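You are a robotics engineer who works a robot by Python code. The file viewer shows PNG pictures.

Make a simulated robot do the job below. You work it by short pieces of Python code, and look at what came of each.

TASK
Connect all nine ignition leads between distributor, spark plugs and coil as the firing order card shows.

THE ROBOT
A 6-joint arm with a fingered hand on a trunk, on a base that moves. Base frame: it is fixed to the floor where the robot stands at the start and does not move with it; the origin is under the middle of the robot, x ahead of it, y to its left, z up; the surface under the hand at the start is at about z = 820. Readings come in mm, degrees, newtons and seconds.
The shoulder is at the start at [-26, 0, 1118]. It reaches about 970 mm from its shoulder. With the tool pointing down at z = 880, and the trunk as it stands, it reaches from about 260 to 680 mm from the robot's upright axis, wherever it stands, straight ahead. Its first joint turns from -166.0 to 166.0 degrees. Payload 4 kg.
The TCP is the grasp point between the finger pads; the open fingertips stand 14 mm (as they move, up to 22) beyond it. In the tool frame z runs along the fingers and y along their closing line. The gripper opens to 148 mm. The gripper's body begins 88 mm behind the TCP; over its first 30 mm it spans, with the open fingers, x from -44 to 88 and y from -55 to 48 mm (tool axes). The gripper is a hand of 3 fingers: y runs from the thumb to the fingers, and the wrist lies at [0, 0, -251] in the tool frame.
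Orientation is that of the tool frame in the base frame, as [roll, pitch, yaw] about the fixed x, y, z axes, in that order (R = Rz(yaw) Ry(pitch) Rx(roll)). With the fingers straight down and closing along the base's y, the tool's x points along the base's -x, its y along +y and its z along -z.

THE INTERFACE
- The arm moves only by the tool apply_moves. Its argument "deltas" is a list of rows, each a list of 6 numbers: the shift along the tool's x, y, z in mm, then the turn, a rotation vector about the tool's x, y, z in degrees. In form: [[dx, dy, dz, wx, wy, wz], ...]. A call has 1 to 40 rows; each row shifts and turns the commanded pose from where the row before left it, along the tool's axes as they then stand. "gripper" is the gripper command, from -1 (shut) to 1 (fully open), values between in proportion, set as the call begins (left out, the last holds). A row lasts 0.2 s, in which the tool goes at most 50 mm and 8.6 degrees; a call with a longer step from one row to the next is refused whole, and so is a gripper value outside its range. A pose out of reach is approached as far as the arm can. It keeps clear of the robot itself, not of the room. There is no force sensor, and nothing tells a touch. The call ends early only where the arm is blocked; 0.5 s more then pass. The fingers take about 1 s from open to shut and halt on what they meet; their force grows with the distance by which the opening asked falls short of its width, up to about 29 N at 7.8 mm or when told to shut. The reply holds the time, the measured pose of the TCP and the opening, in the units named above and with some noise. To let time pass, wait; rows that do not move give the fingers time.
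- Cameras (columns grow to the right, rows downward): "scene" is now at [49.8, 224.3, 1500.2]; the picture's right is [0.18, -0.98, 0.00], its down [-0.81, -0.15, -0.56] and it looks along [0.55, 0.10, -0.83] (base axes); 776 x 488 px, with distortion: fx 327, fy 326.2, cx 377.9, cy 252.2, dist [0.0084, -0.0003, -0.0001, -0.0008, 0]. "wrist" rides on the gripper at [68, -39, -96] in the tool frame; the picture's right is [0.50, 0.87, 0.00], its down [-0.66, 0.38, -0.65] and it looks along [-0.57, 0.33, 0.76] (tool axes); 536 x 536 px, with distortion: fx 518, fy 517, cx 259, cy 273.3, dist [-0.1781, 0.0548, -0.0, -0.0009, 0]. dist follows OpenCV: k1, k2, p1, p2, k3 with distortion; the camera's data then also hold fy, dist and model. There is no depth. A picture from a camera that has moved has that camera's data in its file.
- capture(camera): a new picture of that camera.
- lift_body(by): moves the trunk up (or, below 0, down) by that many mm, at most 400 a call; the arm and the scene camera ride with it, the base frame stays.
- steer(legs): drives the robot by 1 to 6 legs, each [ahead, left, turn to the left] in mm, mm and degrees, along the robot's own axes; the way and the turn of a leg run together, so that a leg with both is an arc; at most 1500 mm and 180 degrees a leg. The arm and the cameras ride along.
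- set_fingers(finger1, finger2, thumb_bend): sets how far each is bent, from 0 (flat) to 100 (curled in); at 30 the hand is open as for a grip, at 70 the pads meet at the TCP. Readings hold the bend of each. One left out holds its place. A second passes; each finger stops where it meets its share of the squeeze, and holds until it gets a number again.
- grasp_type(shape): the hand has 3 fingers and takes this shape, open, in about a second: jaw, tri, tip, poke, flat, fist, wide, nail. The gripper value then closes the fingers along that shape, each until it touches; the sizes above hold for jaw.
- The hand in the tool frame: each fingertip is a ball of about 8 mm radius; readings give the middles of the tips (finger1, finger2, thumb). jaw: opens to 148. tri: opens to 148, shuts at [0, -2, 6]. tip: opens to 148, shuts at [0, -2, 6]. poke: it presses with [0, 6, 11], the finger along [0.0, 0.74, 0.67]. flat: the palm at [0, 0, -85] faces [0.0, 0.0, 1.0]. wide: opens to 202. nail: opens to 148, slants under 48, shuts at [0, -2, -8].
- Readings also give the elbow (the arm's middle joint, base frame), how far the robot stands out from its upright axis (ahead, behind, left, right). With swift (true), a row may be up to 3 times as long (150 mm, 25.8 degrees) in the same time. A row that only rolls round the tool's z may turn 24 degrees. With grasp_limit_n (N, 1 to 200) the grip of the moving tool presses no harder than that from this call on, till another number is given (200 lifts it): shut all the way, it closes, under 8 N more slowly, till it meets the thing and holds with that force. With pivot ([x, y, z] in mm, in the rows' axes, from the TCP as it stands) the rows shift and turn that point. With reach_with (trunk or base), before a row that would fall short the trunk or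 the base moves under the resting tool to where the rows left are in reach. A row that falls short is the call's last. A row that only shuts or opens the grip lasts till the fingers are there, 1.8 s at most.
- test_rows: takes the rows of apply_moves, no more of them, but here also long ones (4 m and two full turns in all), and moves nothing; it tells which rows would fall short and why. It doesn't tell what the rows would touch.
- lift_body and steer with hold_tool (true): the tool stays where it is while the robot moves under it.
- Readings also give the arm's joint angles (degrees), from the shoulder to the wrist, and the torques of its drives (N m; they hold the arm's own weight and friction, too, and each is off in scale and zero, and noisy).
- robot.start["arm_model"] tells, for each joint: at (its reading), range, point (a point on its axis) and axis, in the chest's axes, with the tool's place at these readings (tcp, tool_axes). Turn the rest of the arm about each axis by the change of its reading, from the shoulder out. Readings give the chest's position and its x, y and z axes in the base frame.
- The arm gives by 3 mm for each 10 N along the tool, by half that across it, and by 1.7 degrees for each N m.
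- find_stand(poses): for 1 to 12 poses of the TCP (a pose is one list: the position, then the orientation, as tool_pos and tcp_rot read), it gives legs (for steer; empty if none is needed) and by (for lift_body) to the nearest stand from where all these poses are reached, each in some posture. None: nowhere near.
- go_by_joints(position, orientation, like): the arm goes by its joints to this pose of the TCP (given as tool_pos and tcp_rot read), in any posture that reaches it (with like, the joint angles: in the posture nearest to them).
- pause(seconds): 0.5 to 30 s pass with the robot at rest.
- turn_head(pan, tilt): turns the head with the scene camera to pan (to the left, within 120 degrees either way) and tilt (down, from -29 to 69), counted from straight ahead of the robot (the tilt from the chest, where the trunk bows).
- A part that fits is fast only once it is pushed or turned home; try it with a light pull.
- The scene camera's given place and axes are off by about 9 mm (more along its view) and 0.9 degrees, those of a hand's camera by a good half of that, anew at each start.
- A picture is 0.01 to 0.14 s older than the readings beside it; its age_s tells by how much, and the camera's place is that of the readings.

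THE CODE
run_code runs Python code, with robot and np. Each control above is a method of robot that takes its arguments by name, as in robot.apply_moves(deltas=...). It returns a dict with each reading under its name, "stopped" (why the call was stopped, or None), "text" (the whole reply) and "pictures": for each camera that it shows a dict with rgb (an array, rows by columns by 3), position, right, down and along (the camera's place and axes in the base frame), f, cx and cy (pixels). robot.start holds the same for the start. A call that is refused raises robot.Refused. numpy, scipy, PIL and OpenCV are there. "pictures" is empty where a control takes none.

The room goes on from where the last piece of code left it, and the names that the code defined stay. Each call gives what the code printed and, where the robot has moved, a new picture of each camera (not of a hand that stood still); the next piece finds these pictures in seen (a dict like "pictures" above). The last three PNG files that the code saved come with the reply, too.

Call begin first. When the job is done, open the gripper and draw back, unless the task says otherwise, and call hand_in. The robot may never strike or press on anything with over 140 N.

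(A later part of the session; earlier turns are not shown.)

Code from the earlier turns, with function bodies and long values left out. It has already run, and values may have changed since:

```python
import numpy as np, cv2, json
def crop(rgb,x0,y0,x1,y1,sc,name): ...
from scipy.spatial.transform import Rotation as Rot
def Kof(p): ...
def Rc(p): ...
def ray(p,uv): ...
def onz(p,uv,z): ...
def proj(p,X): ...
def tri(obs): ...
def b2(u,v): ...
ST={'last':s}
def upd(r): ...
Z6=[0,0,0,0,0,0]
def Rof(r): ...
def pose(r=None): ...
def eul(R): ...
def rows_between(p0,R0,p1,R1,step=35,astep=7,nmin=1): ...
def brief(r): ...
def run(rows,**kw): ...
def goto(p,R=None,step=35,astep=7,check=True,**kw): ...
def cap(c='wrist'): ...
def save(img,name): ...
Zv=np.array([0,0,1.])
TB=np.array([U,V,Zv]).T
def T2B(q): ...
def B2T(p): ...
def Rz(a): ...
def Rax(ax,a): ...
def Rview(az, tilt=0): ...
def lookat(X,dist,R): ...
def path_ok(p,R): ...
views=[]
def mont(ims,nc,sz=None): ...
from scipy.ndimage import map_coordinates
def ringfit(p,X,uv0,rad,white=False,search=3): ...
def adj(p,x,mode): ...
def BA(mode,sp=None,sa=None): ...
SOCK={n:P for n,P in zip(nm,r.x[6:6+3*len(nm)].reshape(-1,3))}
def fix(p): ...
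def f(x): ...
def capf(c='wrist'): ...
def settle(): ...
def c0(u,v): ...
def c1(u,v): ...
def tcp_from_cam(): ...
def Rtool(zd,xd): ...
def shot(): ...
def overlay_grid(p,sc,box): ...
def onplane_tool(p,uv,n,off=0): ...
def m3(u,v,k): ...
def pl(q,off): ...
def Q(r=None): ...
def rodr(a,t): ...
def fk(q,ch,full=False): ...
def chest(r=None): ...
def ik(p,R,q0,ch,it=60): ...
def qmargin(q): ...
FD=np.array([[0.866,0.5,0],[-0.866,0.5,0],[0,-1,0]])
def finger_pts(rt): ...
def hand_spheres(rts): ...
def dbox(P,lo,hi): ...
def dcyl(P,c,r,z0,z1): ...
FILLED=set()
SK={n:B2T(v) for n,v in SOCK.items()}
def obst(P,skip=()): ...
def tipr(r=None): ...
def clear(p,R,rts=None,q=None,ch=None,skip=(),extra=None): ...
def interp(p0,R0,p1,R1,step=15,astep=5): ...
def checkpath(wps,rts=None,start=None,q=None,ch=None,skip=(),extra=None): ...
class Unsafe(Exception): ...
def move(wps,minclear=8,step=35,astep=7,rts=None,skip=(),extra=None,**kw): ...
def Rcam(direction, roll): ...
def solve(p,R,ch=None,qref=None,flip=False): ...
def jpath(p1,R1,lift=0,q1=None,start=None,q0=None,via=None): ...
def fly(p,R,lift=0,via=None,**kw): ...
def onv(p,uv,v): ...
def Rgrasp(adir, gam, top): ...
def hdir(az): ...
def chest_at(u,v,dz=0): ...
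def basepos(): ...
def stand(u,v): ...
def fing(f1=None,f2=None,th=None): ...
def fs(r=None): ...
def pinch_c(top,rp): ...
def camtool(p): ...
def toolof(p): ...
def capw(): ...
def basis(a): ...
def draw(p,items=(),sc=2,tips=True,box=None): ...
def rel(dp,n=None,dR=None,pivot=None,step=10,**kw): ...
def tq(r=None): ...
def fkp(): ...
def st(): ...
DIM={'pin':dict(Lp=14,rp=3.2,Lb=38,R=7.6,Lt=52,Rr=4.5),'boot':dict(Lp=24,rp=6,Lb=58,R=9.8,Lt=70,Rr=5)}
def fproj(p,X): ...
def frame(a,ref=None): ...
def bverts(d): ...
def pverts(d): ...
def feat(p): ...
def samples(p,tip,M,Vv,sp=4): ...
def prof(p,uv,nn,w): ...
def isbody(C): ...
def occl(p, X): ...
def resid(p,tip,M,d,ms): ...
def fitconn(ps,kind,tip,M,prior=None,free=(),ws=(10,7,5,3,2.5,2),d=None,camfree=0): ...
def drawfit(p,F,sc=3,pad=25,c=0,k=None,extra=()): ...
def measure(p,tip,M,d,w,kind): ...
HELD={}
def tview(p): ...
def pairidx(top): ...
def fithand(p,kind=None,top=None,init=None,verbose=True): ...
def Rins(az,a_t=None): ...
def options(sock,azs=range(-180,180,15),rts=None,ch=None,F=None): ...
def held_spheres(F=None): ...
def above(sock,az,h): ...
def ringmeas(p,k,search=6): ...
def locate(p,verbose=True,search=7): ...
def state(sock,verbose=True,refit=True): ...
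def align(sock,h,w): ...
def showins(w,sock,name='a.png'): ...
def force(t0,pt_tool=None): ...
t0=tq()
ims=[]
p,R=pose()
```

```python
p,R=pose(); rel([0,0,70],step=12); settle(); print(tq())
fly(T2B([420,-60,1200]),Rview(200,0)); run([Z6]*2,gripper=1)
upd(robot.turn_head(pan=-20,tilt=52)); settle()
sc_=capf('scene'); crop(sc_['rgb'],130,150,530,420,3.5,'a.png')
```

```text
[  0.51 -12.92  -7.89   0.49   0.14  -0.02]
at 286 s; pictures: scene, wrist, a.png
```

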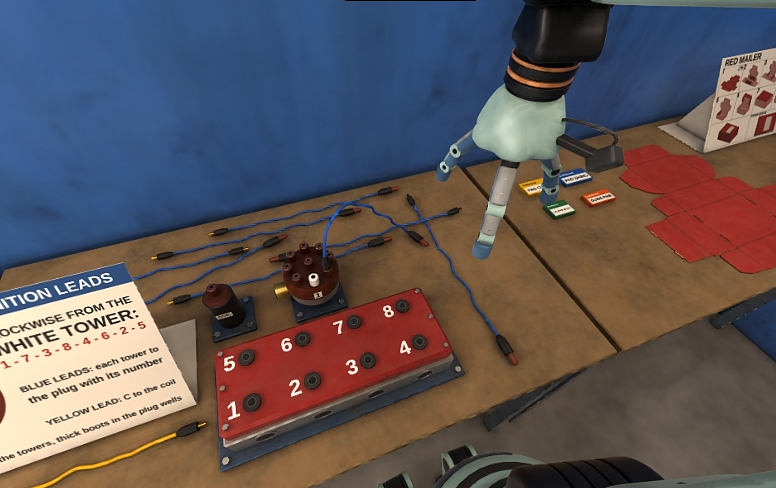

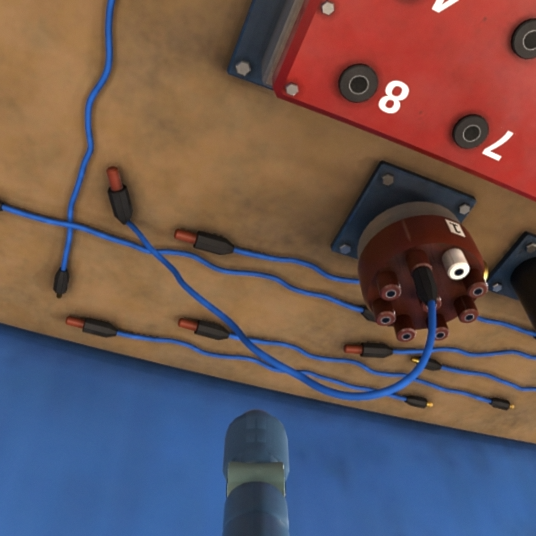

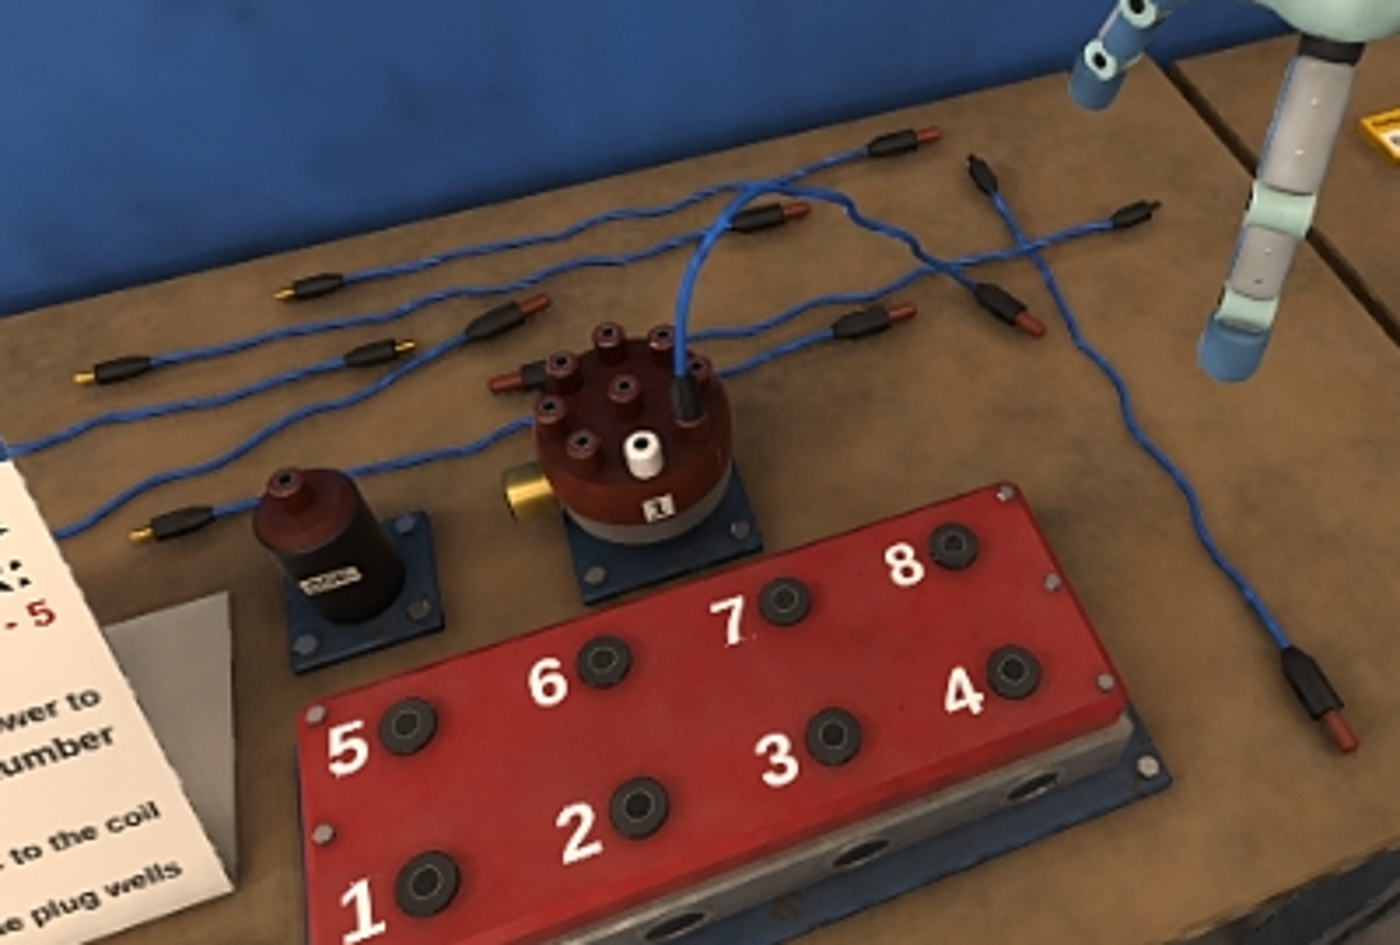

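```python
ZAX={'pin':826.4,'boot':827.8}
def guess(p,kind,uvtip,uvrear,z=None):
    z=ZAX[kind] if z is None else z
    t=onz(p,uvtip,z); r=onz(p,uvrear,z); a=(t-r)/np.linalg.norm(t-r); c=(t+r)/2
    return dict(kind=kind,tip=c+a*DIM[kind]['Lt']/2,a=a,M=frame(a),z=z,L=np.linalg.norm(t-r))
def azof(a): a=B2T(a); return float(np.degrees(np.arctan2(a[1],a[0])))
def fitlying(ps,G,ws=(10,7,5,3,2.5,2),sz=1.5,verbose=True):
    kind=G['kind']; z=G['z']; d=DIM[kind]
    def prior(t,M): return [((t-M[:,2]*d['Lp'])[2]-z)/sz,M[2,2]/0.1]
    best=None
    for roll in (0,22):
        F=fitconn(ps,kind,G['tip'],frame(G['a'])@Rz(roll),prior=prior,ws=ws,camfree=0.7 if len(ps)>1 else 0)
        if best is None or F['inl']>best['inl']: best=F
        if F['inl']>0.85*F['n'] and F['n']>40: break
    F=best; F['z']=z; e=F['M'][:,0]; up=frame(F['a']); F['roll']=(np.degrees(np.arctan2(e@up[:,1],e@up[:,0]))+22.5)%45-22.5
    if verbose: print(kind,'tip',B2T(F['tip']),'az %.1f pitch %.1f roll %.0f'%(azof(F['a']),np.degrees(np.arcsin(F['a'][2])),F['roll']),'n',F['n'],F['inl'],'rms %.2f'%F['rms'])
    return F
w=capw(); G=guess(w,'boot',(113,168),(126,221)); print(G['L']); G=fitlying([w],G,ws=(5,3,2,2)); save(drawfit(w,G,k=0),'a.png')
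SP={'pin':31,'boot':47}; RP={'pin':17,'boot':19.5}
def grasp_pose(G,gam,top,dyaw=0):
    a=hdir(azof(G['a'])+dyaw); R=Rgrasp((a,-Zv),gam,top); P=G['tip']-G['a']*SP[G['kind']]
    P=P.copy(); P[2]=G['z']+(2 if G['kind']=='pin' else 0.6)
    return P-R@pinch_c(top,RP[G['kind']]),R
def nominalF(kind,gam,top):
    f=FD[top]/np.linalg.norm(FD[top]); a=np.cos(np.radians(gam))*np.array([0,0,1.])+np.sin(np.radians(gam))*f
    return dict(kind=kind,a=a,tip=pinch_c(top,RP[kind]-1.5)+[0,0,2]+a*(SP[kind]+2),d=DIM[kind],M=frame(a,np.cross([0,0,1],f)))
def Rhold(psi,phi,F): return Rax(np.cross(hdir(psi),Zv),90-phi)@Rins(psi,F['a'])
def carry_wps(keys,F):
    # keys: (tip in table coords, heading psi, pitch phi); the first is the start
    out=[]
    for k0,k1 in zip(keys[:-1],keys[1:]):
        x0=np.r_[k0[0],k0[1],k0[2]];x1=np.r_[k1[0],k1[1],k1[2]]
        n=int(max(1,np.ceil(np.linalg.norm(x1[:3]-x0[:3])/22),np.ceil(np.linalg.norm(x1[3:]-x0[3:])/5.5)))
        for k in range(1,n+1):
            x=x0+(x1-x0)*k/n; R=Rhold(x[3],x[4],F); out.append((T2B(x[:3])-R@F['tip'],R))
    return out
def rts_for(top,rp,rt): r=[rp]*3; r[top]=rt; return r
def plan(G,keys,gams=(35,45),tops=(2,0),bases=None,skip=()):
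    for b in bases or [None]:
      ch=chest_at(*b) if b else chest()
      for gam in gams:
        for top in tops:
            p,R=grasp_pose(G,gam,top); so=solve(p,R,ch)
            if not so: print(b,gam,top,'no pick ik'); continue
            q=so[0]; c0=clear(p,R,rts_for(top,27,41),q,ch,skip=('table',)); F=nominalF(G['kind'],gam,top)
            psi=azof(G['a']); psi+=360*round((keys[0][1]-psi)/360); t0=B2T(p+R@F['tip'])
            w=carry_wps([(t0,psi,0),(t0+[0,0,40],psi,0)]+keys,F)
            c=checkpath(w,rts=rts_for(top,RP[G['kind']],24),start=(p,R),q=q,ch=ch,skip=('table',)+tuple(skip))
            print(b,gam,top,'pick',q.round(0),c0,'| carry',c['ok'],c['qm'],c['clear'],c['dq'],c['q'].round(0))
k5=[([520,-100,960],-150,30),([440,100,1030],-170,60),([440,280,1020],-200,85),(SK['w5']+[0,0,20],-210,90)]
plan(G,k5,bases=[(115,20),(60,20),(60,-100),(0,50)])
```

```text
65.63909607531667
boot tip [ 645.69 -133.49  828.66] az -156.2 pitch 2.2 roll 6 n 34 33 rms 0.35
(115, 20) 35 2 no pick ik
(115, 20) 35 0 no pick ik
(115, 20) 45 2 no pick ik
(115, 20) 45 0 no pick ik
(60, 20) 35 2 no pick ik
(60, 20) 35 0 no pick ik
(60, 20) 45 2 no pick ik
(60, 20) 45 0 no pick ik
(60, -100) 35 2 no pick ik
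(60, -100) 35 0 no pick ik
(60, -100) 45 2 no pick ik
(60, -100) 45 0 no pick ik
(0, 50) 35 2 no pick ik
(0, 50) 35 0 no pick ik
(0, 50) 45 2 no pick ik
(0, 50) 45 0 no pick ik
at 286 s; pictures: a.png
```

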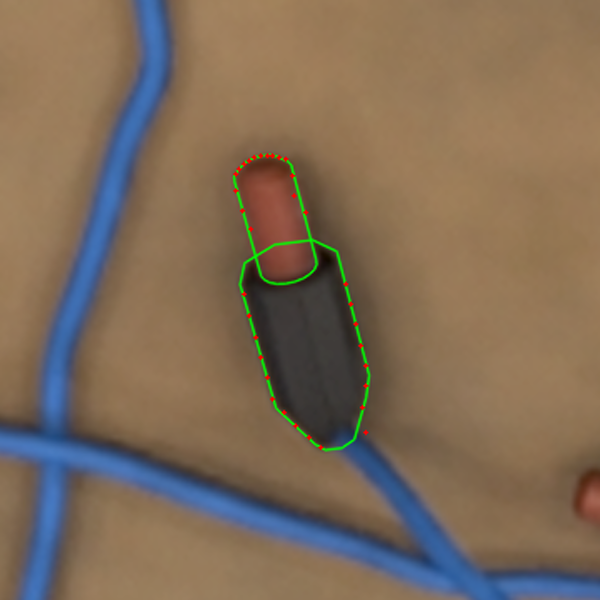

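```python
OPENB={'pin':61.5,'boot':59.5}
def setf(top,pair=None,tb=None):
    v=[pair]*3; v[top]=tb
    for k in range(3):
        r=fing(*v)
        if all(x is None or abs(b-x)<1.6 or x>66 for x,b in zip(v,r['bend'])): break
    return r
def descend_touch(maxd,thr=1.5,step=1.5,pt=(0,0,6)):
    t0=tq(); d=0
    while d<maxd:
        rel([0,0,-step]); settle(); d+=step; Fo=force(t0,pt)
        if Fo[2]>thr: return d,Fo,t0
    return None,Fo,t0
def hover(G,gam,top,h=25,tb=52,approach=None,lift=0,via=None,dyaw=0):
    p,R=grasp_pose(G,gam,top,dyaw); rts=rts_for(top,30,27-1.87*(tb-60))
    if approach is not False:
        setf(top,58,tb); fly(p+Zv*(h+(approach or 70)),R,lift=lift,via=via,step=30)
    move([(p+Zv*h,R)],step=12,minclear=2); settle()
    w=capw(); G2=fitlying([w],G,ws=(14,10,7,5,3,2.5,2)); return G2,w
def pick(G,w,gam,top,tb=52,dyaw=0,liftto=25):
    kind=G['kind']; p,R=grasp_pose(G,gam,top,dyaw); setf(top,OPENB[kind],None)
    dR=R@w['cR'].T; d=p-w['cp']; c=checkpath([(pose()[0]+d,R)],skip=('table',)); assert c['clear'][0]>0,c
    h0=9
    rel(d+Zv*max(h0,-d[2]-6),dR=dR); rel(Zv*(h0-max(h0,-d[2]-6)),step=5); settle()
    dd,Fo,t0=descend_touch(15); print('touch after',dd,Fo)
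    if dd is None: raise Unsafe('no touch')
    c=np.cos(np.radians(gam))
    ex=max(0,(4.0*c/0.82-Fo[2])/2.2) if kind=='pin' else 0
    if ex>0.3: rel([0,0,-ex])
    setf(top,72,None); settle(); print('F',force(t0,(0,0,6)),end=' '); fs()
    HELD.clear(); HELD.update(kind=kind,top=top,s=SP[kind]+2,g=gam-3)
    rel([0,0,8],n=3); rel([0,0,liftto-8],step=8); settle()
    w=capw(); HELD['F']=fithand(w); fs(); return w
for top in (2,0):
    p,R=grasp_pose(G,72,top); print(top,solve(p,R))
    G9=dict(G,tip=T2B([535,-265,828]),a=hdir(-100)); p,R=grasp_pose(G9,72,top); print(solve(p,R))
k5=[([480,-150,960],-130,30),([440,100,1030],-170,60),([440,280,1020],-200,85),(SK['w5']+[0,0,20],-210,90)]
plan(G9,k5,gams=(40,),bases=[(115,20),(60,20),(0,50)])
```

```text
2 [array([  9.16,  59.56,  54.37,  -8.79,  73.52, -29.41])]
[array([ 19.98,  37.47, 104.82, -30.51,  30.63, -73.23])]
0 [array([   9.15,   59.56,   54.37,   -8.79,   73.52, -149.41])]
[array([ 19.97,  37.47, 104.83, -30.51,  30.62, 166.77])]
(115, 20) 40 2 pick [  5.  46. 104. -68.  54. -28.] (52.9, 'engine', 40) | carry True 16.1 (42.5, 'w5', 16) 7.3 [-63.  24. 113. -58.  59. 133.]
(115, 20) 40 0 pick [   5.   46.  104.  -68.   54. -148.] (52.9, 'engine', 40) | carry True 4.1 (42.5, 'w5', 0) 7.3 [-63.  24. 113. -58.  59.  13.]
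(60, 20) 40 2 pick [  5.  50.  91. -63.  58. -36.] (52.9, 'engine', 40) | carry True 23.8 (42.5, 'w5', 16) 7.1 [-57.  27. 107. -59.  58. 127.]
(60, 20) 40 0 pick [   5.   50.   91.  -63.   58. -156.] (52.9, 'engine', 40) | carry True 2.4 (42.5, 'w5', 0) 7.1 [-57.  27. 107. -59.  58.   7.]
(0, 50) 40 2 pick [  7.  57.  75. -59.  62. -47.] (52.9, 'engine', 40) | carry True 30.3 (42.5, 'w5', 16) 7.1 [-49.  28. 104. -61.  54. 121.]
(0, 50) 40 0 pick [   7.   57.   75.  -59.   62. -167.] (52.9, 'engine', 40) | carry False -3.9 (42.5, 'w5', 0) 7.1 [-49.  28. 104. -61.  54.   1.]
at 286 s; pictures: none, as the robot has not moved
```

```python
G,w=hover(G,72,2,tb=46,via=[T2B([600,-130,1150])]); save(drawfit(w,G,k=0),'a.png')
```

```text
boot tip [ 647.01 -134.15  825.84] az -155.0 pitch -1.5 roll 7 n 126 125 rms 0.28
at 294 s; pictures: scene, wrist, a.png
```

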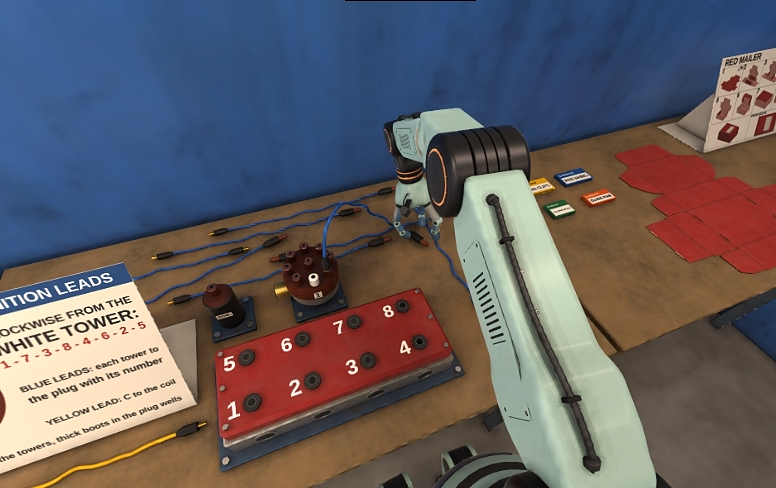

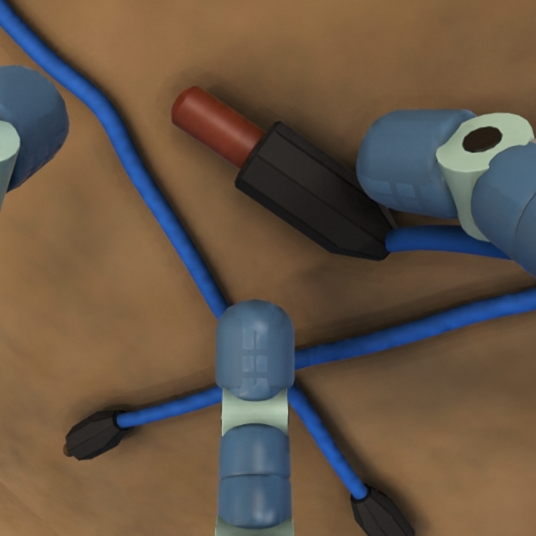

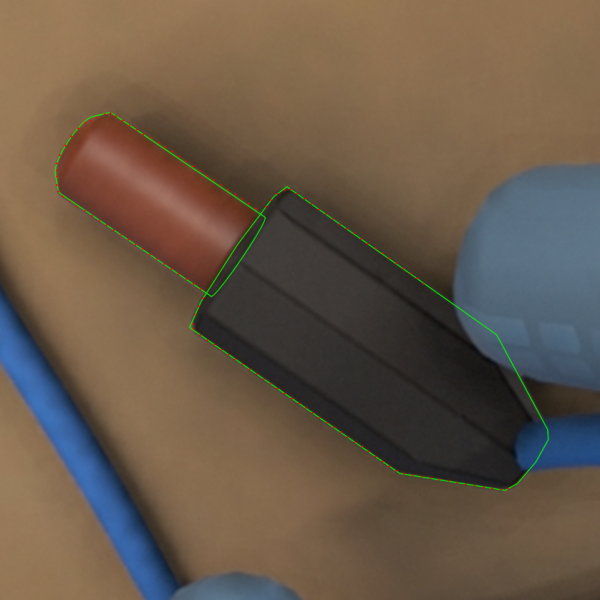

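```python
w=pick(G,w,72,2); save(drawfit(HELD['F']['q'],HELD['F'],k=0),'a.png')
```

```text
touch after 7.5 [0.63 0.33 3.81]
F [ 1.81 -0.54  4.34] bend [63.0, 65.0, 46.0] r [19.85 14.9  52.5 ] z [7.4 9.5 6. ] side [-1.42  1.79 -0.1 ] gap 48.6
in hand: tip [  1.87 -35.06  28.66] gam 64.6 yaw -2.2 s 47.1 off [-0.51 -0.93] n 59 36 rms 0.92
bend [62.0, 65.0, 46.0] r [21.9  12.92 52.5 ] z [ 8.  10.6  6. ] side [-1.67  0.42 -0.1 ] gap 48.7
at 307 s; pictures: scene, wrist, a.png
```

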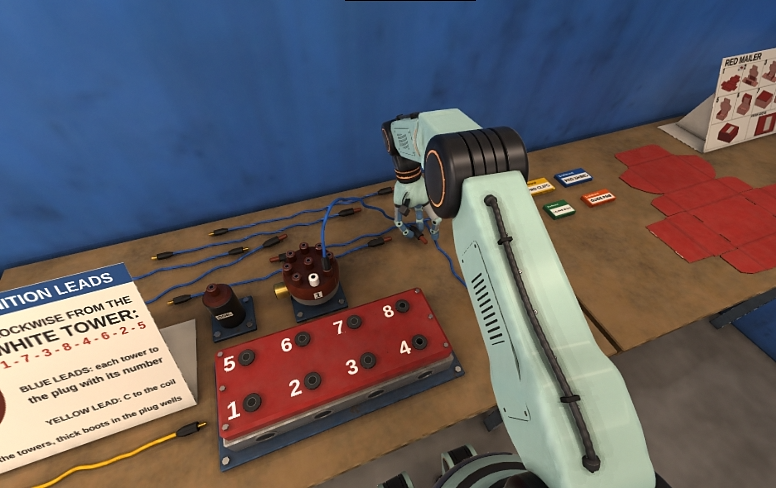

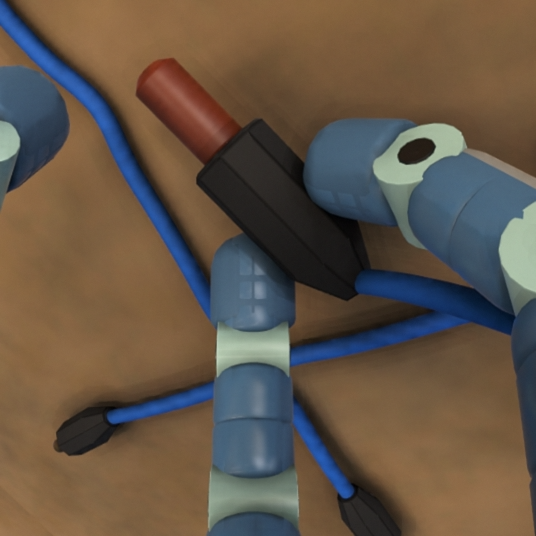

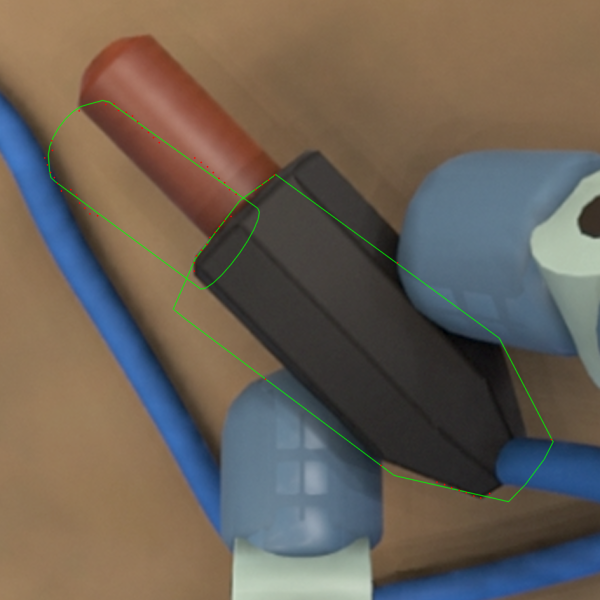

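```python
def fithand(p,kind=None,top=None,init=None,verbose=True,sy=0.09):
    kind=kind or HELD['kind']; top=HELD['top'] if top is None else top
    q=tview(p); f=FD[top]/np.linalg.norm(FD[top]); lat0=np.cross([0,0,1],f); pr=p['tips'][pairidx(top)]; mid=pr.mean(0)
    lat=pr[0]-pr[1]; lat/=np.linalg.norm(lat); lat*=np.sign(lat@lat0)
    def prior(t,M):
        v=mid-t; v=v-M[:,2]*(v@M[:,2]); b=np.cross(M[:,2],lat)
        return [v@lat/0.8,M[:,2]@lat/sy,v@b/3.0]
    def mk(g,s_,y=0):
        a=np.cos(np.radians(g))*np.array([0,0,1.])+np.sin(np.radians(g))*f; a=a-lat*(a@lat)+lat*np.sin(np.radians(y)); a/=np.linalg.norm(a)
        return (mid+a*s_,frame(a,lat),(14,9,5,3,2.5,2))
    best=None
    def good(): return best is not None and best['inl']>0.85*best['n'] and best['n']>=45
    def tryall(L):
        nonlocal best
        for t,M,ws in L:
            F=fitconn([q],kind,t,M,prior=prior,ws=ws); F['score']=F['inl']-0.5*(F['n']-F['inl'])-np.sum(np.square(prior(F['tip'],F['M'])))
            if best is None or F['score']>best['score']: best=F
            if good(): break
    if init is not None: tryall([(init['tip'],init['M'],(5,3,2.5,2)),(init['tip'],init['M'],(12,8,5,3,2.5,2))])
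    if not good():
        s0=HELD.get('s',33); g0=HELD.get('g',30)
        tryall([mk(g0,s0),mk(g0-8,s0+3),mk(g0,s0,8),mk(g0,s0,-8),mk(g0+6,s0-3),mk(g0-16,s0),mk(g0,s0+5)])
    F=best; a=F['a']; v=F['tip']-mid; F['good']=good()
    F['g']=float(np.degrees(np.arctan2(a@f,a[2]))); F['s']=float(v@a); F['q']=q
    if verbose: print('in hand: tip',F['tip'],'gam %.1f yaw %.1f s %.1f off'%(F['g'],np.degrees(np.arcsin(a@lat0)),F['s']),np.array([(v-a*F['s'])@lat,(v-a*F['s'])@np.cross(a,lat)]),'n',F['n'],F['inl'],'rms %.2f'%F['rms'])
    return F
HELD['F']=fithand(w); save(drawfit(HELD['F']['q'],HELD['F'],k=0),'a.png')
def heldkey():
    p,R=pose(); F=HELD['F']; a=R@F['a']; l=-R[:,2]-a*(-R[:,2]@a); phi=np.degrees(np.arcsin(-a[2]))
    h=a*np.cos(np.radians(phi))+l/np.linalg.norm(l)*np.sin(np.radians(phi))
    return (B2T(p+R@F['tip']),azof(h),float(phi))
print(heldkey())
```

```text
in hand: tip [ 12.25 -35.14  28.94] gam 68.1 yaw 10.3 s 47.8 off [-0.62  2.15] n 123 118 rms 0.38
(array([ 640.4 , -123.  ,  848.38]), -165.58020262941636, 3.684063714795497)
at 307 s; pictures: a.png
```

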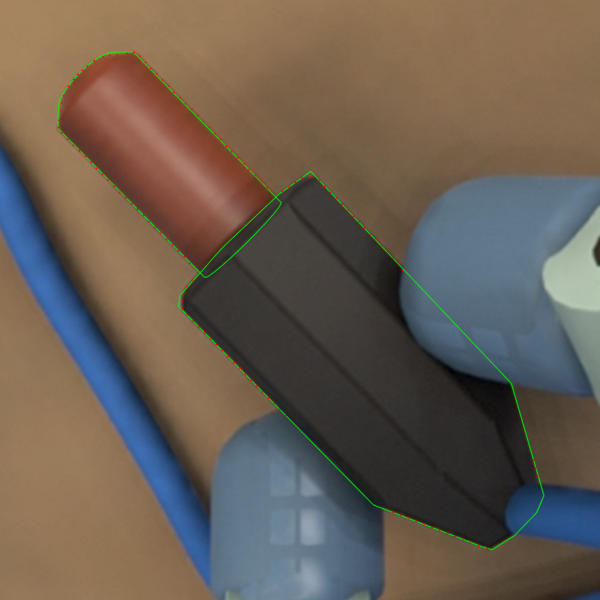

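```python
def placeto(tip_t,az,hgt=25,via=None,step=18):
    # turn about the vertical only; the held connector ends hgt above its present lying height
    p,R=pose(); F=HELD['F']; k=heldkey(); R1=Rz(az-k[1])@R
    p1=T2B(list(tip_t)+[0])-R1@F['tip']; p1[2]=p[2]
    return p1,R1
def putdown(maxd=45):
    p,R=pose(); t=np.array(ST['last']['fingertips'])@R.T+p; h=t[:,2].min()-828
    if h>7: rel([0,0,-(h-7)],step=8); settle()
    dd,Fo,t0=descend_touch(18,thr=1.2); print('put down',dd,Fo)
    setf(HELD['top'],59,None); rel([0,0,6],n=2); rel([0,0,22],step=8); settle()
p1,R1=placeto([520,-243],-100); t0=tq()
move([(pose()[0]+Zv*15,pose()[1]),(p1+Zv*15,R1)],step=15,astep=5); settle(); w=capw(); F=fithand(w,init=HELD['F']); HELD['F']=F; k=heldkey(); print(k,tq())
putdown(); w=capw()
G=dict(kind='boot',tip=T2B([k[0][0],k[0][1],827]),a=hdir(k[1]),z=ZAX['boot']); G=fitlying([w],G,ws=(18,14,10,7,5,3,2.5,2)); save(drawfit(w,G,k=0),'a.png')
```

```text
in hand: tip [ 12.38 -34.72  29.85] gam 66.7 yaw 10.4 s 47.9 off [-0.57  2.03] n 123 118 rms 0.36
(array([ 517.96, -243.09,  860.91]), -99.99599884003007, 5.118488570599742) [  1.08 -17.31  -5.53  -0.21   0.15  -0.02]
put down 6.0 [0.61 1.31 5.58]
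boot tip [ 515.83 -243.29  825.68] az -102.9 pitch -2.4 roll 1 n 122 120 rms 0.34
at 323 s; pictures: scene, wrist, a.png
```

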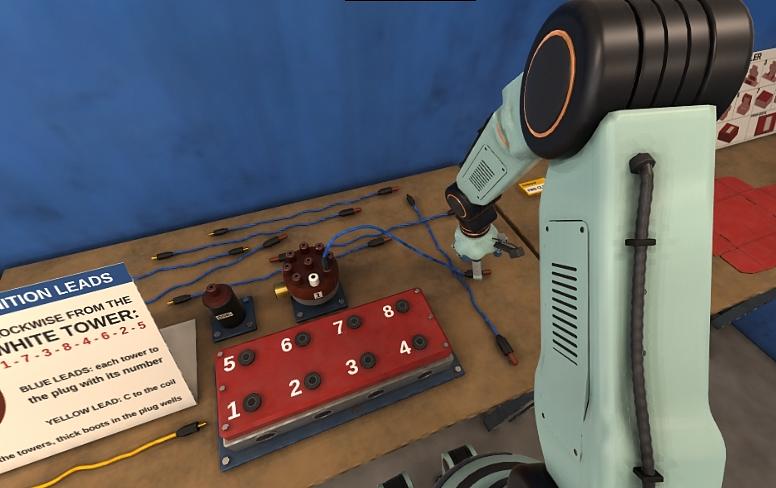

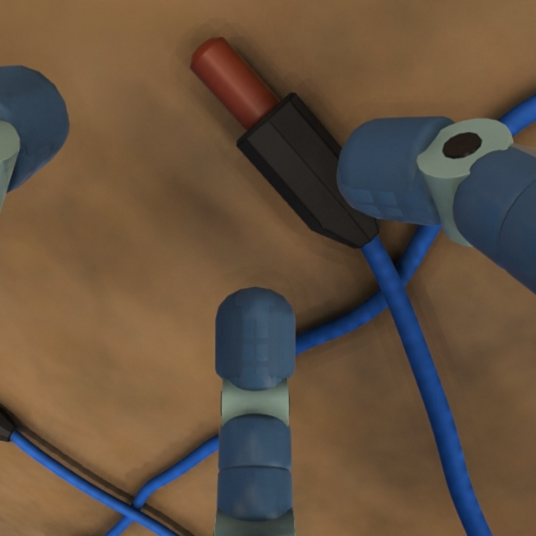

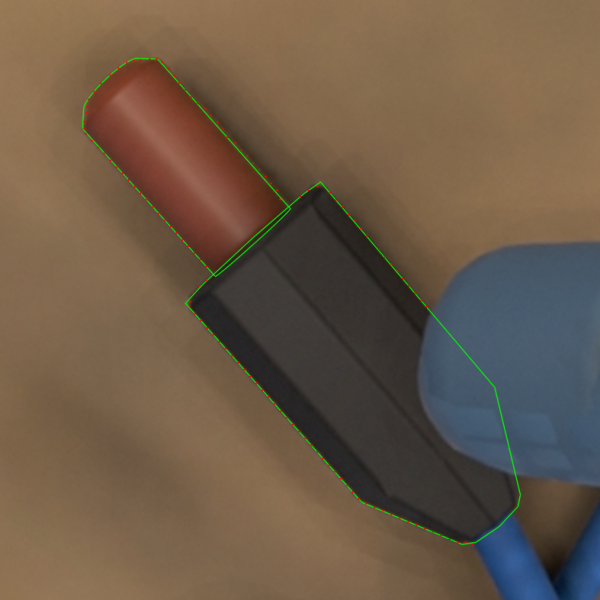

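```python
CLOSEB={'pin':69.5,'boot':68.5}
def pick(G,w,gam,top,tb=52,dyaw=0,liftto=25):
    kind=G['kind']; p,R=grasp_pose(G,gam,top,dyaw); setf(top,OPENB[kind],None)
    dR=R@w['cR'].T; d=p-w['cp']; c=checkpath([(pose()[0]+d,R)],skip=('table',)); assert c['clear'][0]>0,c
    h0=8
    rel(d+Zv*max(h0,-d[2]-6),dR=dR); rel(Zv*(h0-max(h0,-d[2]-6)),step=5); settle()
    dd,Fo,t0=descend_touch(15,thr=1.2,step=1.2); print('touch after',dd,Fo)
    if dd is None: raise Unsafe('no touch')
    c=np.cos(np.radians(gam))
    ex=max(0,((4.5 if kind=='pin' else 2.5)*c/0.82-Fo[2])/2.2)
    if ex>0.3: rel([0,0,-ex])
    setf(top,CLOSEB[kind],None); settle(); print('F',force(t0,(0,0,6)),end=' '); fs()
    HELD.clear(); HELD.update(kind=kind,top=top,s=SP[kind]+2,g=gam-3)
    rel([0,0,8],n=3); rel([0,0,liftto-8],step=8); settle()
    w=capw(); HELD['F']=fithand(w); fs(); return w
def rehover(G,gam,top,h=25,tb=52):
    p,R=grasp_pose(G,gam,top); setf(top,58,tb); move([(p+Zv*h,R)],step=12,astep=5,minclear=2); settle()
    w=capw(); return fitlying([w],G,ws=(14,10,7,5,3,2.5,2)),w
G,w=rehover(G,38,2); i1=drawfit(w,G,k=0)
assert G['inl']>0.8*G['n']
w=pick(G,w,38,2); save(mont([i1,drawfit(HELD['F']['q'],HELD['F'],k=0)],2),'a.png'); print(heldkey())
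```

```text
boot tip [ 514.84 -242.93  827.57] az -103.8 pitch -0.2 roll -0 n 107 101 rms 0.33
touch after 3.5999999999999996 [0.19 0.91 2.19]
F [ 0.02  0.16 -0.3 ] bend [65.0, 65.0, 52.0] r [15.61 16.46 41.4 ] z [7.9 8.5 5.6] side [-3.36  3.5   0.3 ] gap 33.3
in hand: tip [ -1.07 -21.23  46.29] gam 37.7 yaw -0.1 s 46.2 off [-0.64  2.52] n 120 120 rms 0.28
bend [65.0, 65.0, 52.0] r [15.61 16.46 41.4 ] z [7.9 8.5 5.6] side [-3.36  3.5   0.3 ] gap 33.3
(array([ 514.02, -245.06,  856.14]), -103.7046115572312, 0.35430469054631086)
at 336 s; pictures: scene, wrist, a.png
```

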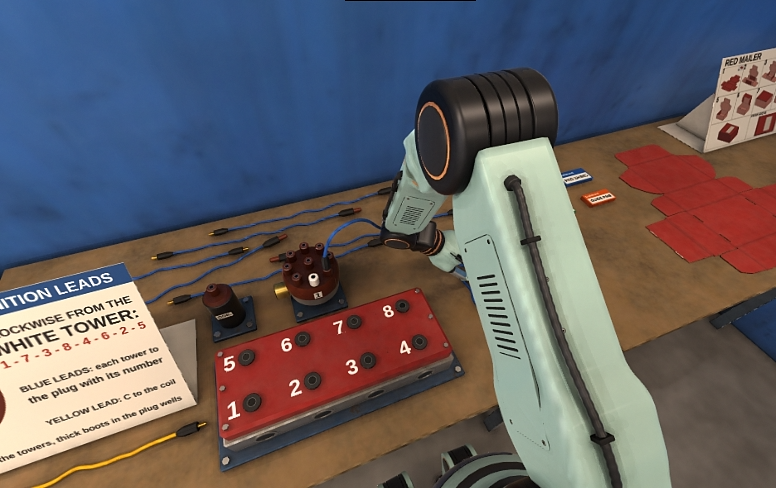

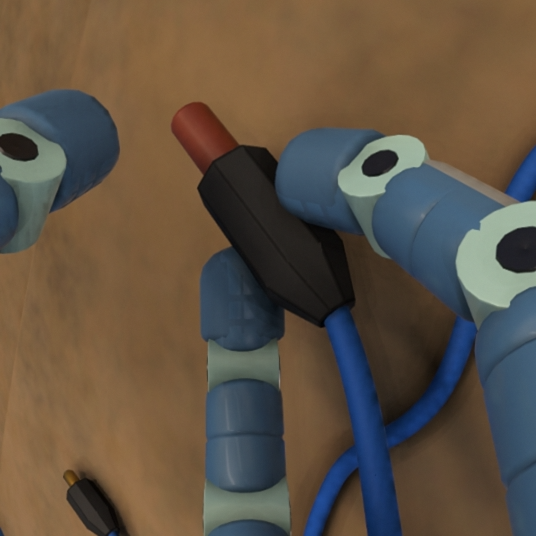

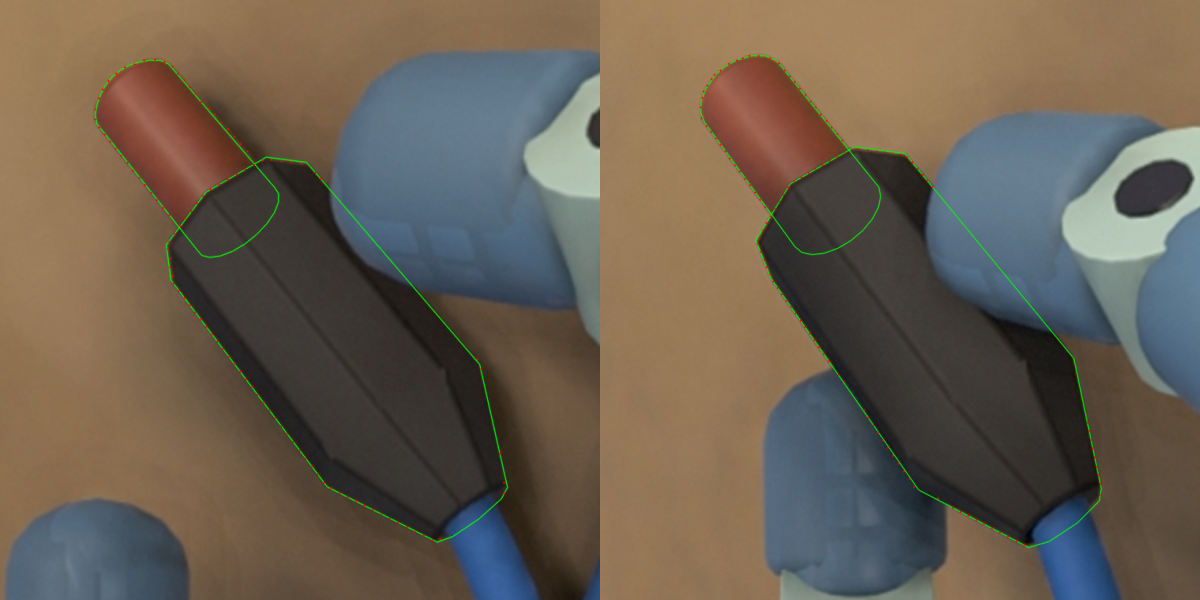

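```python
def sweep(c,zs,vs,half=14):
    out=[]
    for z in zs:
        g=np.mgrid[-half:half:0.5,-half:half:0.5].reshape(2,-1).T; X=np.c_[g+c,np.full(len(g),z)]@TB.T; P=[]
        for v in vs:
            uv=fproj(v,X); a=map_coordinates(v['rgb'][:,:,1].astype(float),[uv[:,1],uv[:,0]],order=1); P.append((a-a.mean())/a.std())
        out.append(np.var(P,0).mean())
    return zs[int(np.argmin(out))],round(min(out),3)
vs=[locate(dict(fix(views[i]),cp=toolof(fix(views[i]))[0],cR=toolof(fix(views[i]))[1]),False) for i in (1,2,3,4,5,6,7)]
print('cover top',sweep([456,160],np.arange(912,926,0.25),vs[1:]))
def carry(keys,go=True,rts=None,skip=(),minclear=6):
    k0=heldkey(); k0=(k0[0],k0[1]+360*round((keys[0][1]-k0[1])/360),k0[2]); F=HELD['F']
    p,R=pose(); w=carry_wps([k0]+keys,F)
    R0=Rhold(k0[1],k0[2],F); dv=Rot.from_matrix(R0.T@R).as_rotvec(); n=min(len(w),5); w2=[]
    for i,(pp,RR) in enumerate(w):
        R2=RR@Rot.from_rotvec(dv*max(0,1-(i+1)/n)).as_matrix(); w2.append((pp+RR@F['tip']-R2@F['tip'],R2))
    c=checkpath(w2,rts=rts,extra=held_spheres(),skip=skip); print(c)
    rows=[];p0,R0=p,R
    for p1,R1 in w2[3::4]+[w2[-1]]: rows+=rows_between(p0,R0,p1,R1,300,90); p0,R0=p1,R1
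    print(robot.test_rows(deltas=rows[:40])['text'][:300])
    if go: move(w2,step=25,astep=7,extra=held_spheres(),rts=rts,skip=skip,minclear=minclear); settle()
k5=[([510,-225,900],-108,5),([480,-150,980],-130,30),([440,100,1030],-170,60),([440,280,1020],-195,85),(SK['w5']+[0,0,25],-200,90)]
carry(k5,go=False); options('w5',azs=range(90,271,15),rts=[16,16,17])
```

```text
cover top (np.float64(919.25), np.float64(0.004))
{'ok': True, 'qm': 17.1, 'clear': (25.0, 'w5', 43), 'q': array([-61.16,  19.44, 118.63, -62.55,  51.74, 127.57]), 'dq': np.float64(6.8)}
every row is in reach
fingertips at the last pose, as now bent (base frame): [[371.0, 443.0, 994.0], [367.0, 412.0, 994.0], [332.0, 433.0, 967.0]]
90 [-53.  44.  79. -27.  85. 155.] qm 17 (-20.9, 'card', 41)
105 [-56.  41.  87. -34.  78. 149.] qm 23 (3.6, 'engine', 16)
120 [-58.  37.  96. -42.  71. 144.] qm 28 (3.6, 'engine', 16)
135 [-60.  33. 105. -51.  62. 140.] qm 32 (3.6, 'engine', 16)
150 [-61.  28. 114. -61.  54. 137.] qm 33 (3.6, 'engine', 16)
165 [-60.  24. 123. -73.  45. 136.] qm 24 (3.6, 'engine', 16)
180 [-57.  20. 130. -89.  37. 136.] qm 17 (3.6, 'engine', 16)
195 [ -53.   17.  136. -109.   29.  140.] qm 11 (3.6, 'engine', 16)
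210 [ -46.   14.  139. -138.   22.  150.] qm 8 (3.6, 'engine', 16)
240 [ -31.   14.  137.  129.   18. -156.] qm 10 (3.6, 'engine', 16)
255 [ -25.   16.  132.   93.   25. -138.] qm 15 (3.6, 'engine', 16)
270 [ -22.   19.  126.   71.   34. -131.] qm 21 (3.6, 'engine', 16)
at 336 s; pictures: scene, wrist
```

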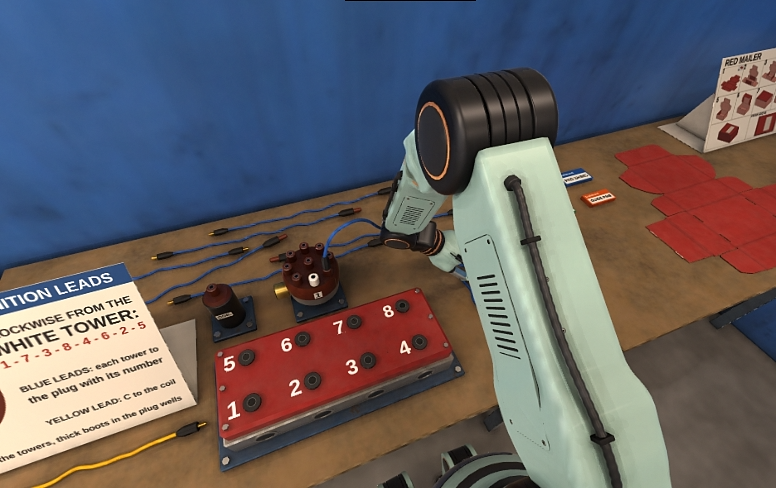

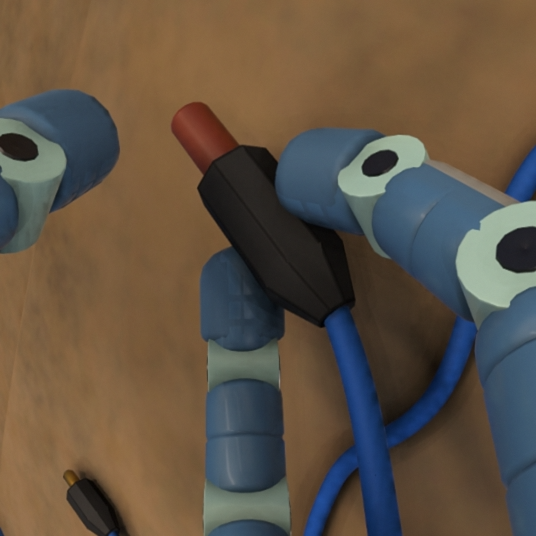

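```python
_obst=obst
def obst(P,skip=()):
    o=_obst(P,skip)
    if 'engine' in o: o['engine']=dbox(P,[335,-22,800],[499,384,919.5])
    return o
setf(2,None,61.5)
carry(k5[:3]); w=capw(); HELD['F']=fithand(w,init=HELD['F']); print(tq()); fs()
upd(robot.turn_head(pan=-10,tilt=52))
```

```text
{'ok': True, 'qm': 22.2, 'clear': (33.9, 'table', 45), 'q': array([-14.3 ,  -8.04, 124.83,  -3.41,  47.73,   6.32]), 'dq': np.float64(4.3)}
every row is in reach
fingertips at the last pose, as now bent (base frame): [[419.0, 221.0, 1071.0], [431.0, 193.0, 1071.0], [398.0, 196.0, 1069.0]]
in hand: tip [ -1.01 -21.22  46.52] gam 37.7 yaw 0.0 s 46.4 off [-0.7  2.6] n 121 112 rms 0.45
[ 0.1  -8.39 -7.7   0.   -0.1  -0.01]
bend [65.0, 65.0, 61.0] r [15.61 16.46 24.9 ] z [7.9 8.5 6. ] side [-3.36  3.5   0.1 ] gap 18.6
at 344 s; pictures: scene, wrist
```

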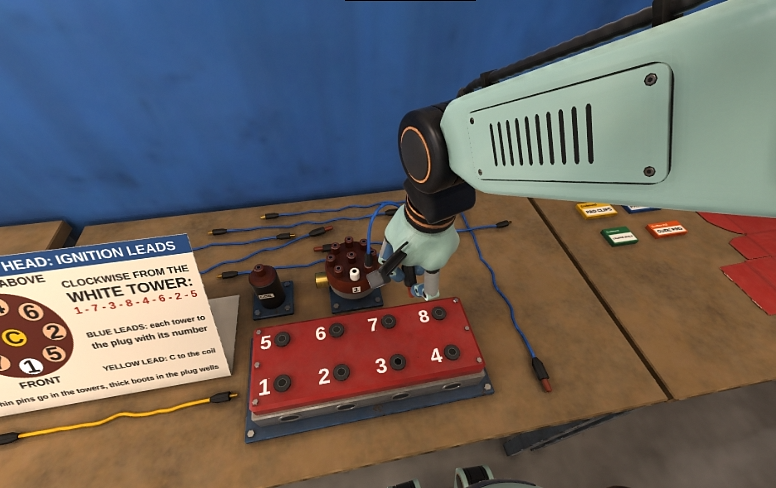

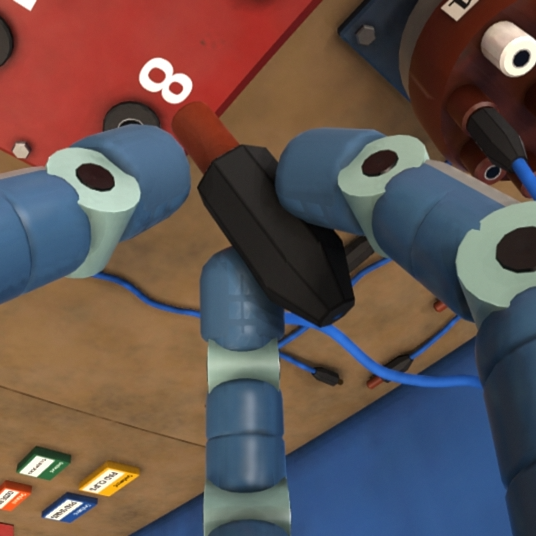

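```python
carry(k5[3:]); w=state('w5'); save(draw(w,[('ring',SOCK[k],7.1) for k in SOCK if k[0]=='w']),'a.png'); print(tq())
```

```text
{'ok': True, 'qm': 17.1, 'clear': (25.0, 'w5', 43), 'q': array([-61.13,  19.39, 118.6 , -62.42,  51.7 , 127.19]), 'dq': np.float64(6.7)}
every row is in reach
fingertips at the last pose, as now bent (base frame): [[370.0, 443.0, 996.0], [366.0, 413.0, 996.0], [343.0, 431.0, 979.0]]
locate ['w5', 'w6'] shift [-0.94 -0.08  1.01] res 0.26
in hand: tip [ -1.06 -21.34  46.13] gam 37.5 yaw -0.4 s 46.2 off [-0.95  1.95] n 111 98 rms 0.53
tip-sock (u,v,z) [ 0.86 -1.8  24.05] tilt [-0.08 -0.44]
[ -1.31 -14.88  -6.15  -0.49   0.4   -0.02]
at 348 s; pictures: scene, wrist, a.png
```

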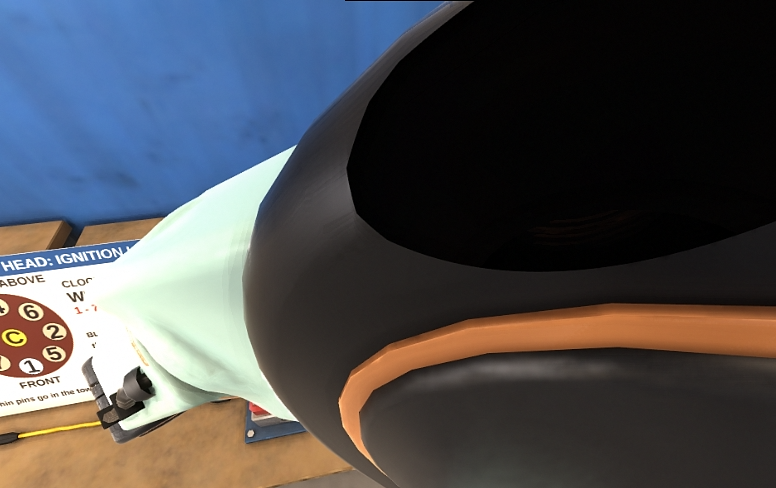

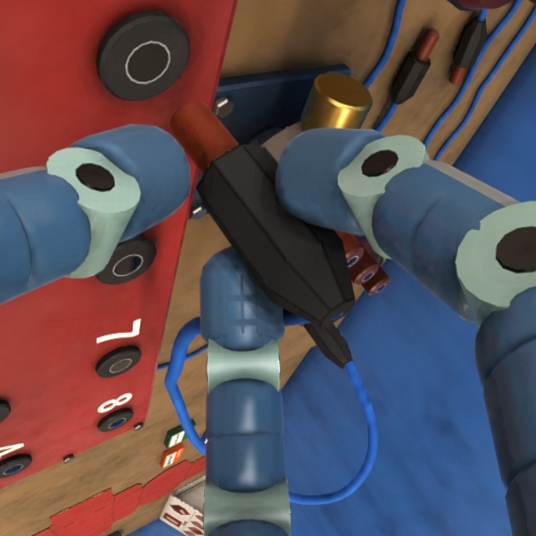

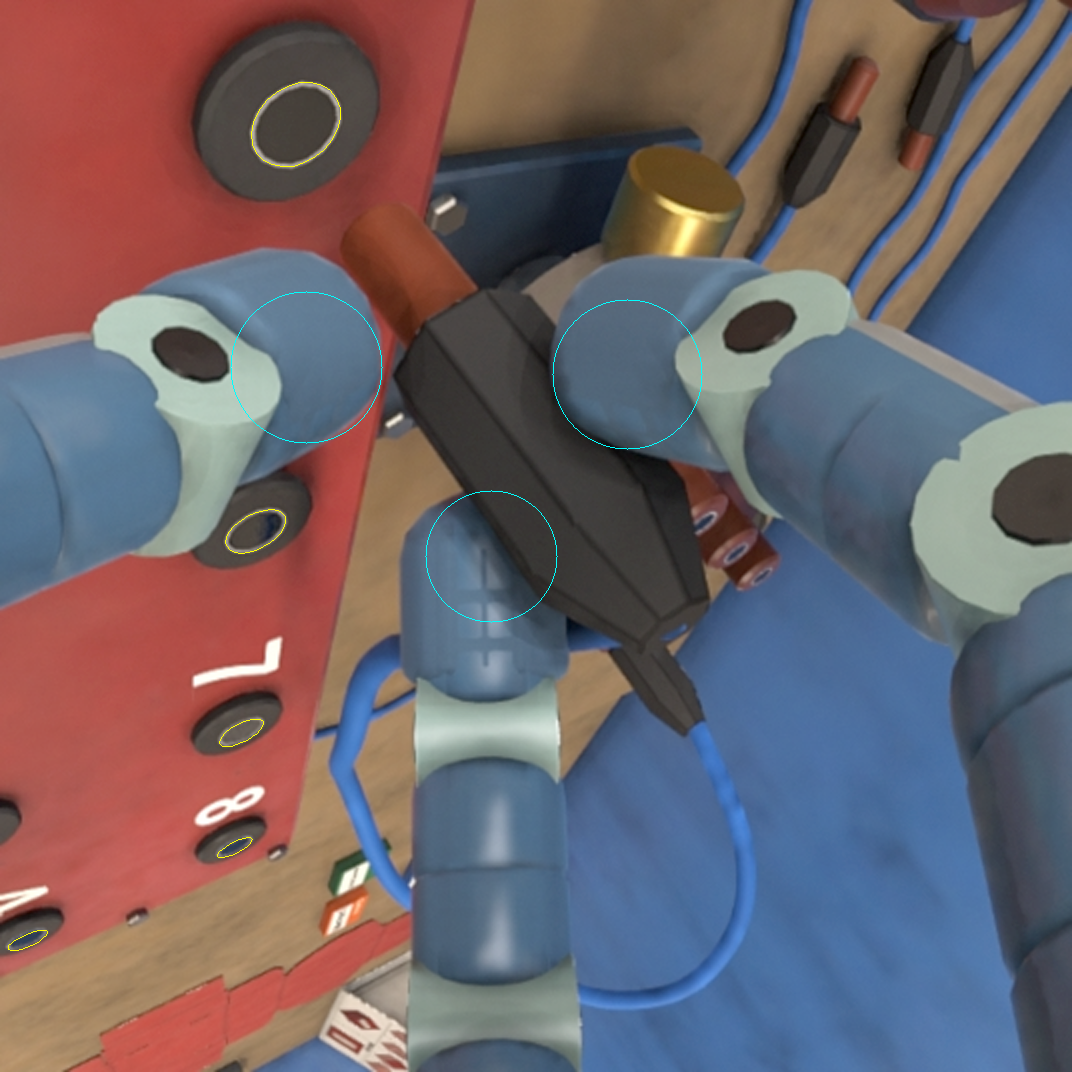

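```python
def approach(sock,w=None):
    w=w or state(sock)
    for h in (10,3,2,2):
        if h==2 and np.linalg.norm(w['e'][:2])<0.7 and np.linalg.norm(w['aw'][:2])<0.03: break
        assert HELD['F']['inl']>0.7*HELD['F']['n'] and w['nr']>0,'bad view'
        align(sock,h,w); w=state(sock,verbose=False); print('h',h,'e',B2T(w['e']),'tilt',np.degrees(B2T(w['aw'])[:2]),HELD['F']['inl'],HELD['F']['n'],'rings',w['nr'])
    return w
INS={}
def push(sock,w,fmax=20,resume=False):
    F0=HELD['F']; Lp=F0['d']['Lp']; ims=[]
    if not resume: INS.update(t0=tq(),z0=w['cp'][2]-w['e'][2],F0=F0,peak=0,snap=False)
    t0=INS['t0']; Fo=force(t0); depth=INS['z0']-w['cp'][2]
    for k in range(30):
        dz=3 if (Fo[2]<5 and depth>1.5 and depth<Lp-7) else 2 if Fo[2]<9 else 1.5
        rel([0,0,-dz]); settle(); Fo=force(t0); w=state(sock,verbose=False); F=HELD['F']; depth=-w['e'][2]
        print('F',Fo,'e',B2T(w['e']),'g %.1f s %.1f'%(F['g'],F['s']),F['inl'],F['n'],w['nr'],'tcp depth %.1f'%(INS['z0']-w['cp'][2])); ims.append(showins(w,sock,None))
        if depth<2.5 and Fo[2]>4: print('BLOCKED at the rim'); break
        if depth>Lp-1.3 and Fo[2]>11: print('HOME'); break
        if np.linalg.norm(Fo)>fmax: print('force limit'); break
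        if F['s']<F0['s']-5 or abs(F['g']-F0['g'])>10: print('slipping'); break
    save(mont(ims[:1]+ims[-3:],4,(450,450)),'b.png'); return w
w=approach('w5',w); i1=showins(w,'w5'); setf(2,None,63); w=state('w5'); w=push('w5',w)
```

```text
h 10 e [-0.4   1.36 11.39] tilt [-0.61  0.25] 103 114 rings 2
h 3 e [ 0.07 -1.86  1.49] tilt [ 0.21 -0.25] 107 118 rings 1
h 2 e [1.36 0.53 4.43] tilt [ 0.31 -0.33] 108 117 rings 0
Traceback (most recent call last):
  File "code51", line 23, in <module>
    w=approach('w5',w); i1=showins(w,'w5'); setf(2,None,63); w=state('w5'); w=push('w5',w)
  File "code51", line 6, in approach
    assert HELD['F']['inl']>0.7*HELD['F']['n'] and w['nr']>0,'bad view'
           ^^^^^^^^^^^^^^^^^^^^^^^^^^^^^^^^^^^^^^^^^^^^^^^^^
AssertionError: bad view
at 352 s; pictures: scene, wrist
```

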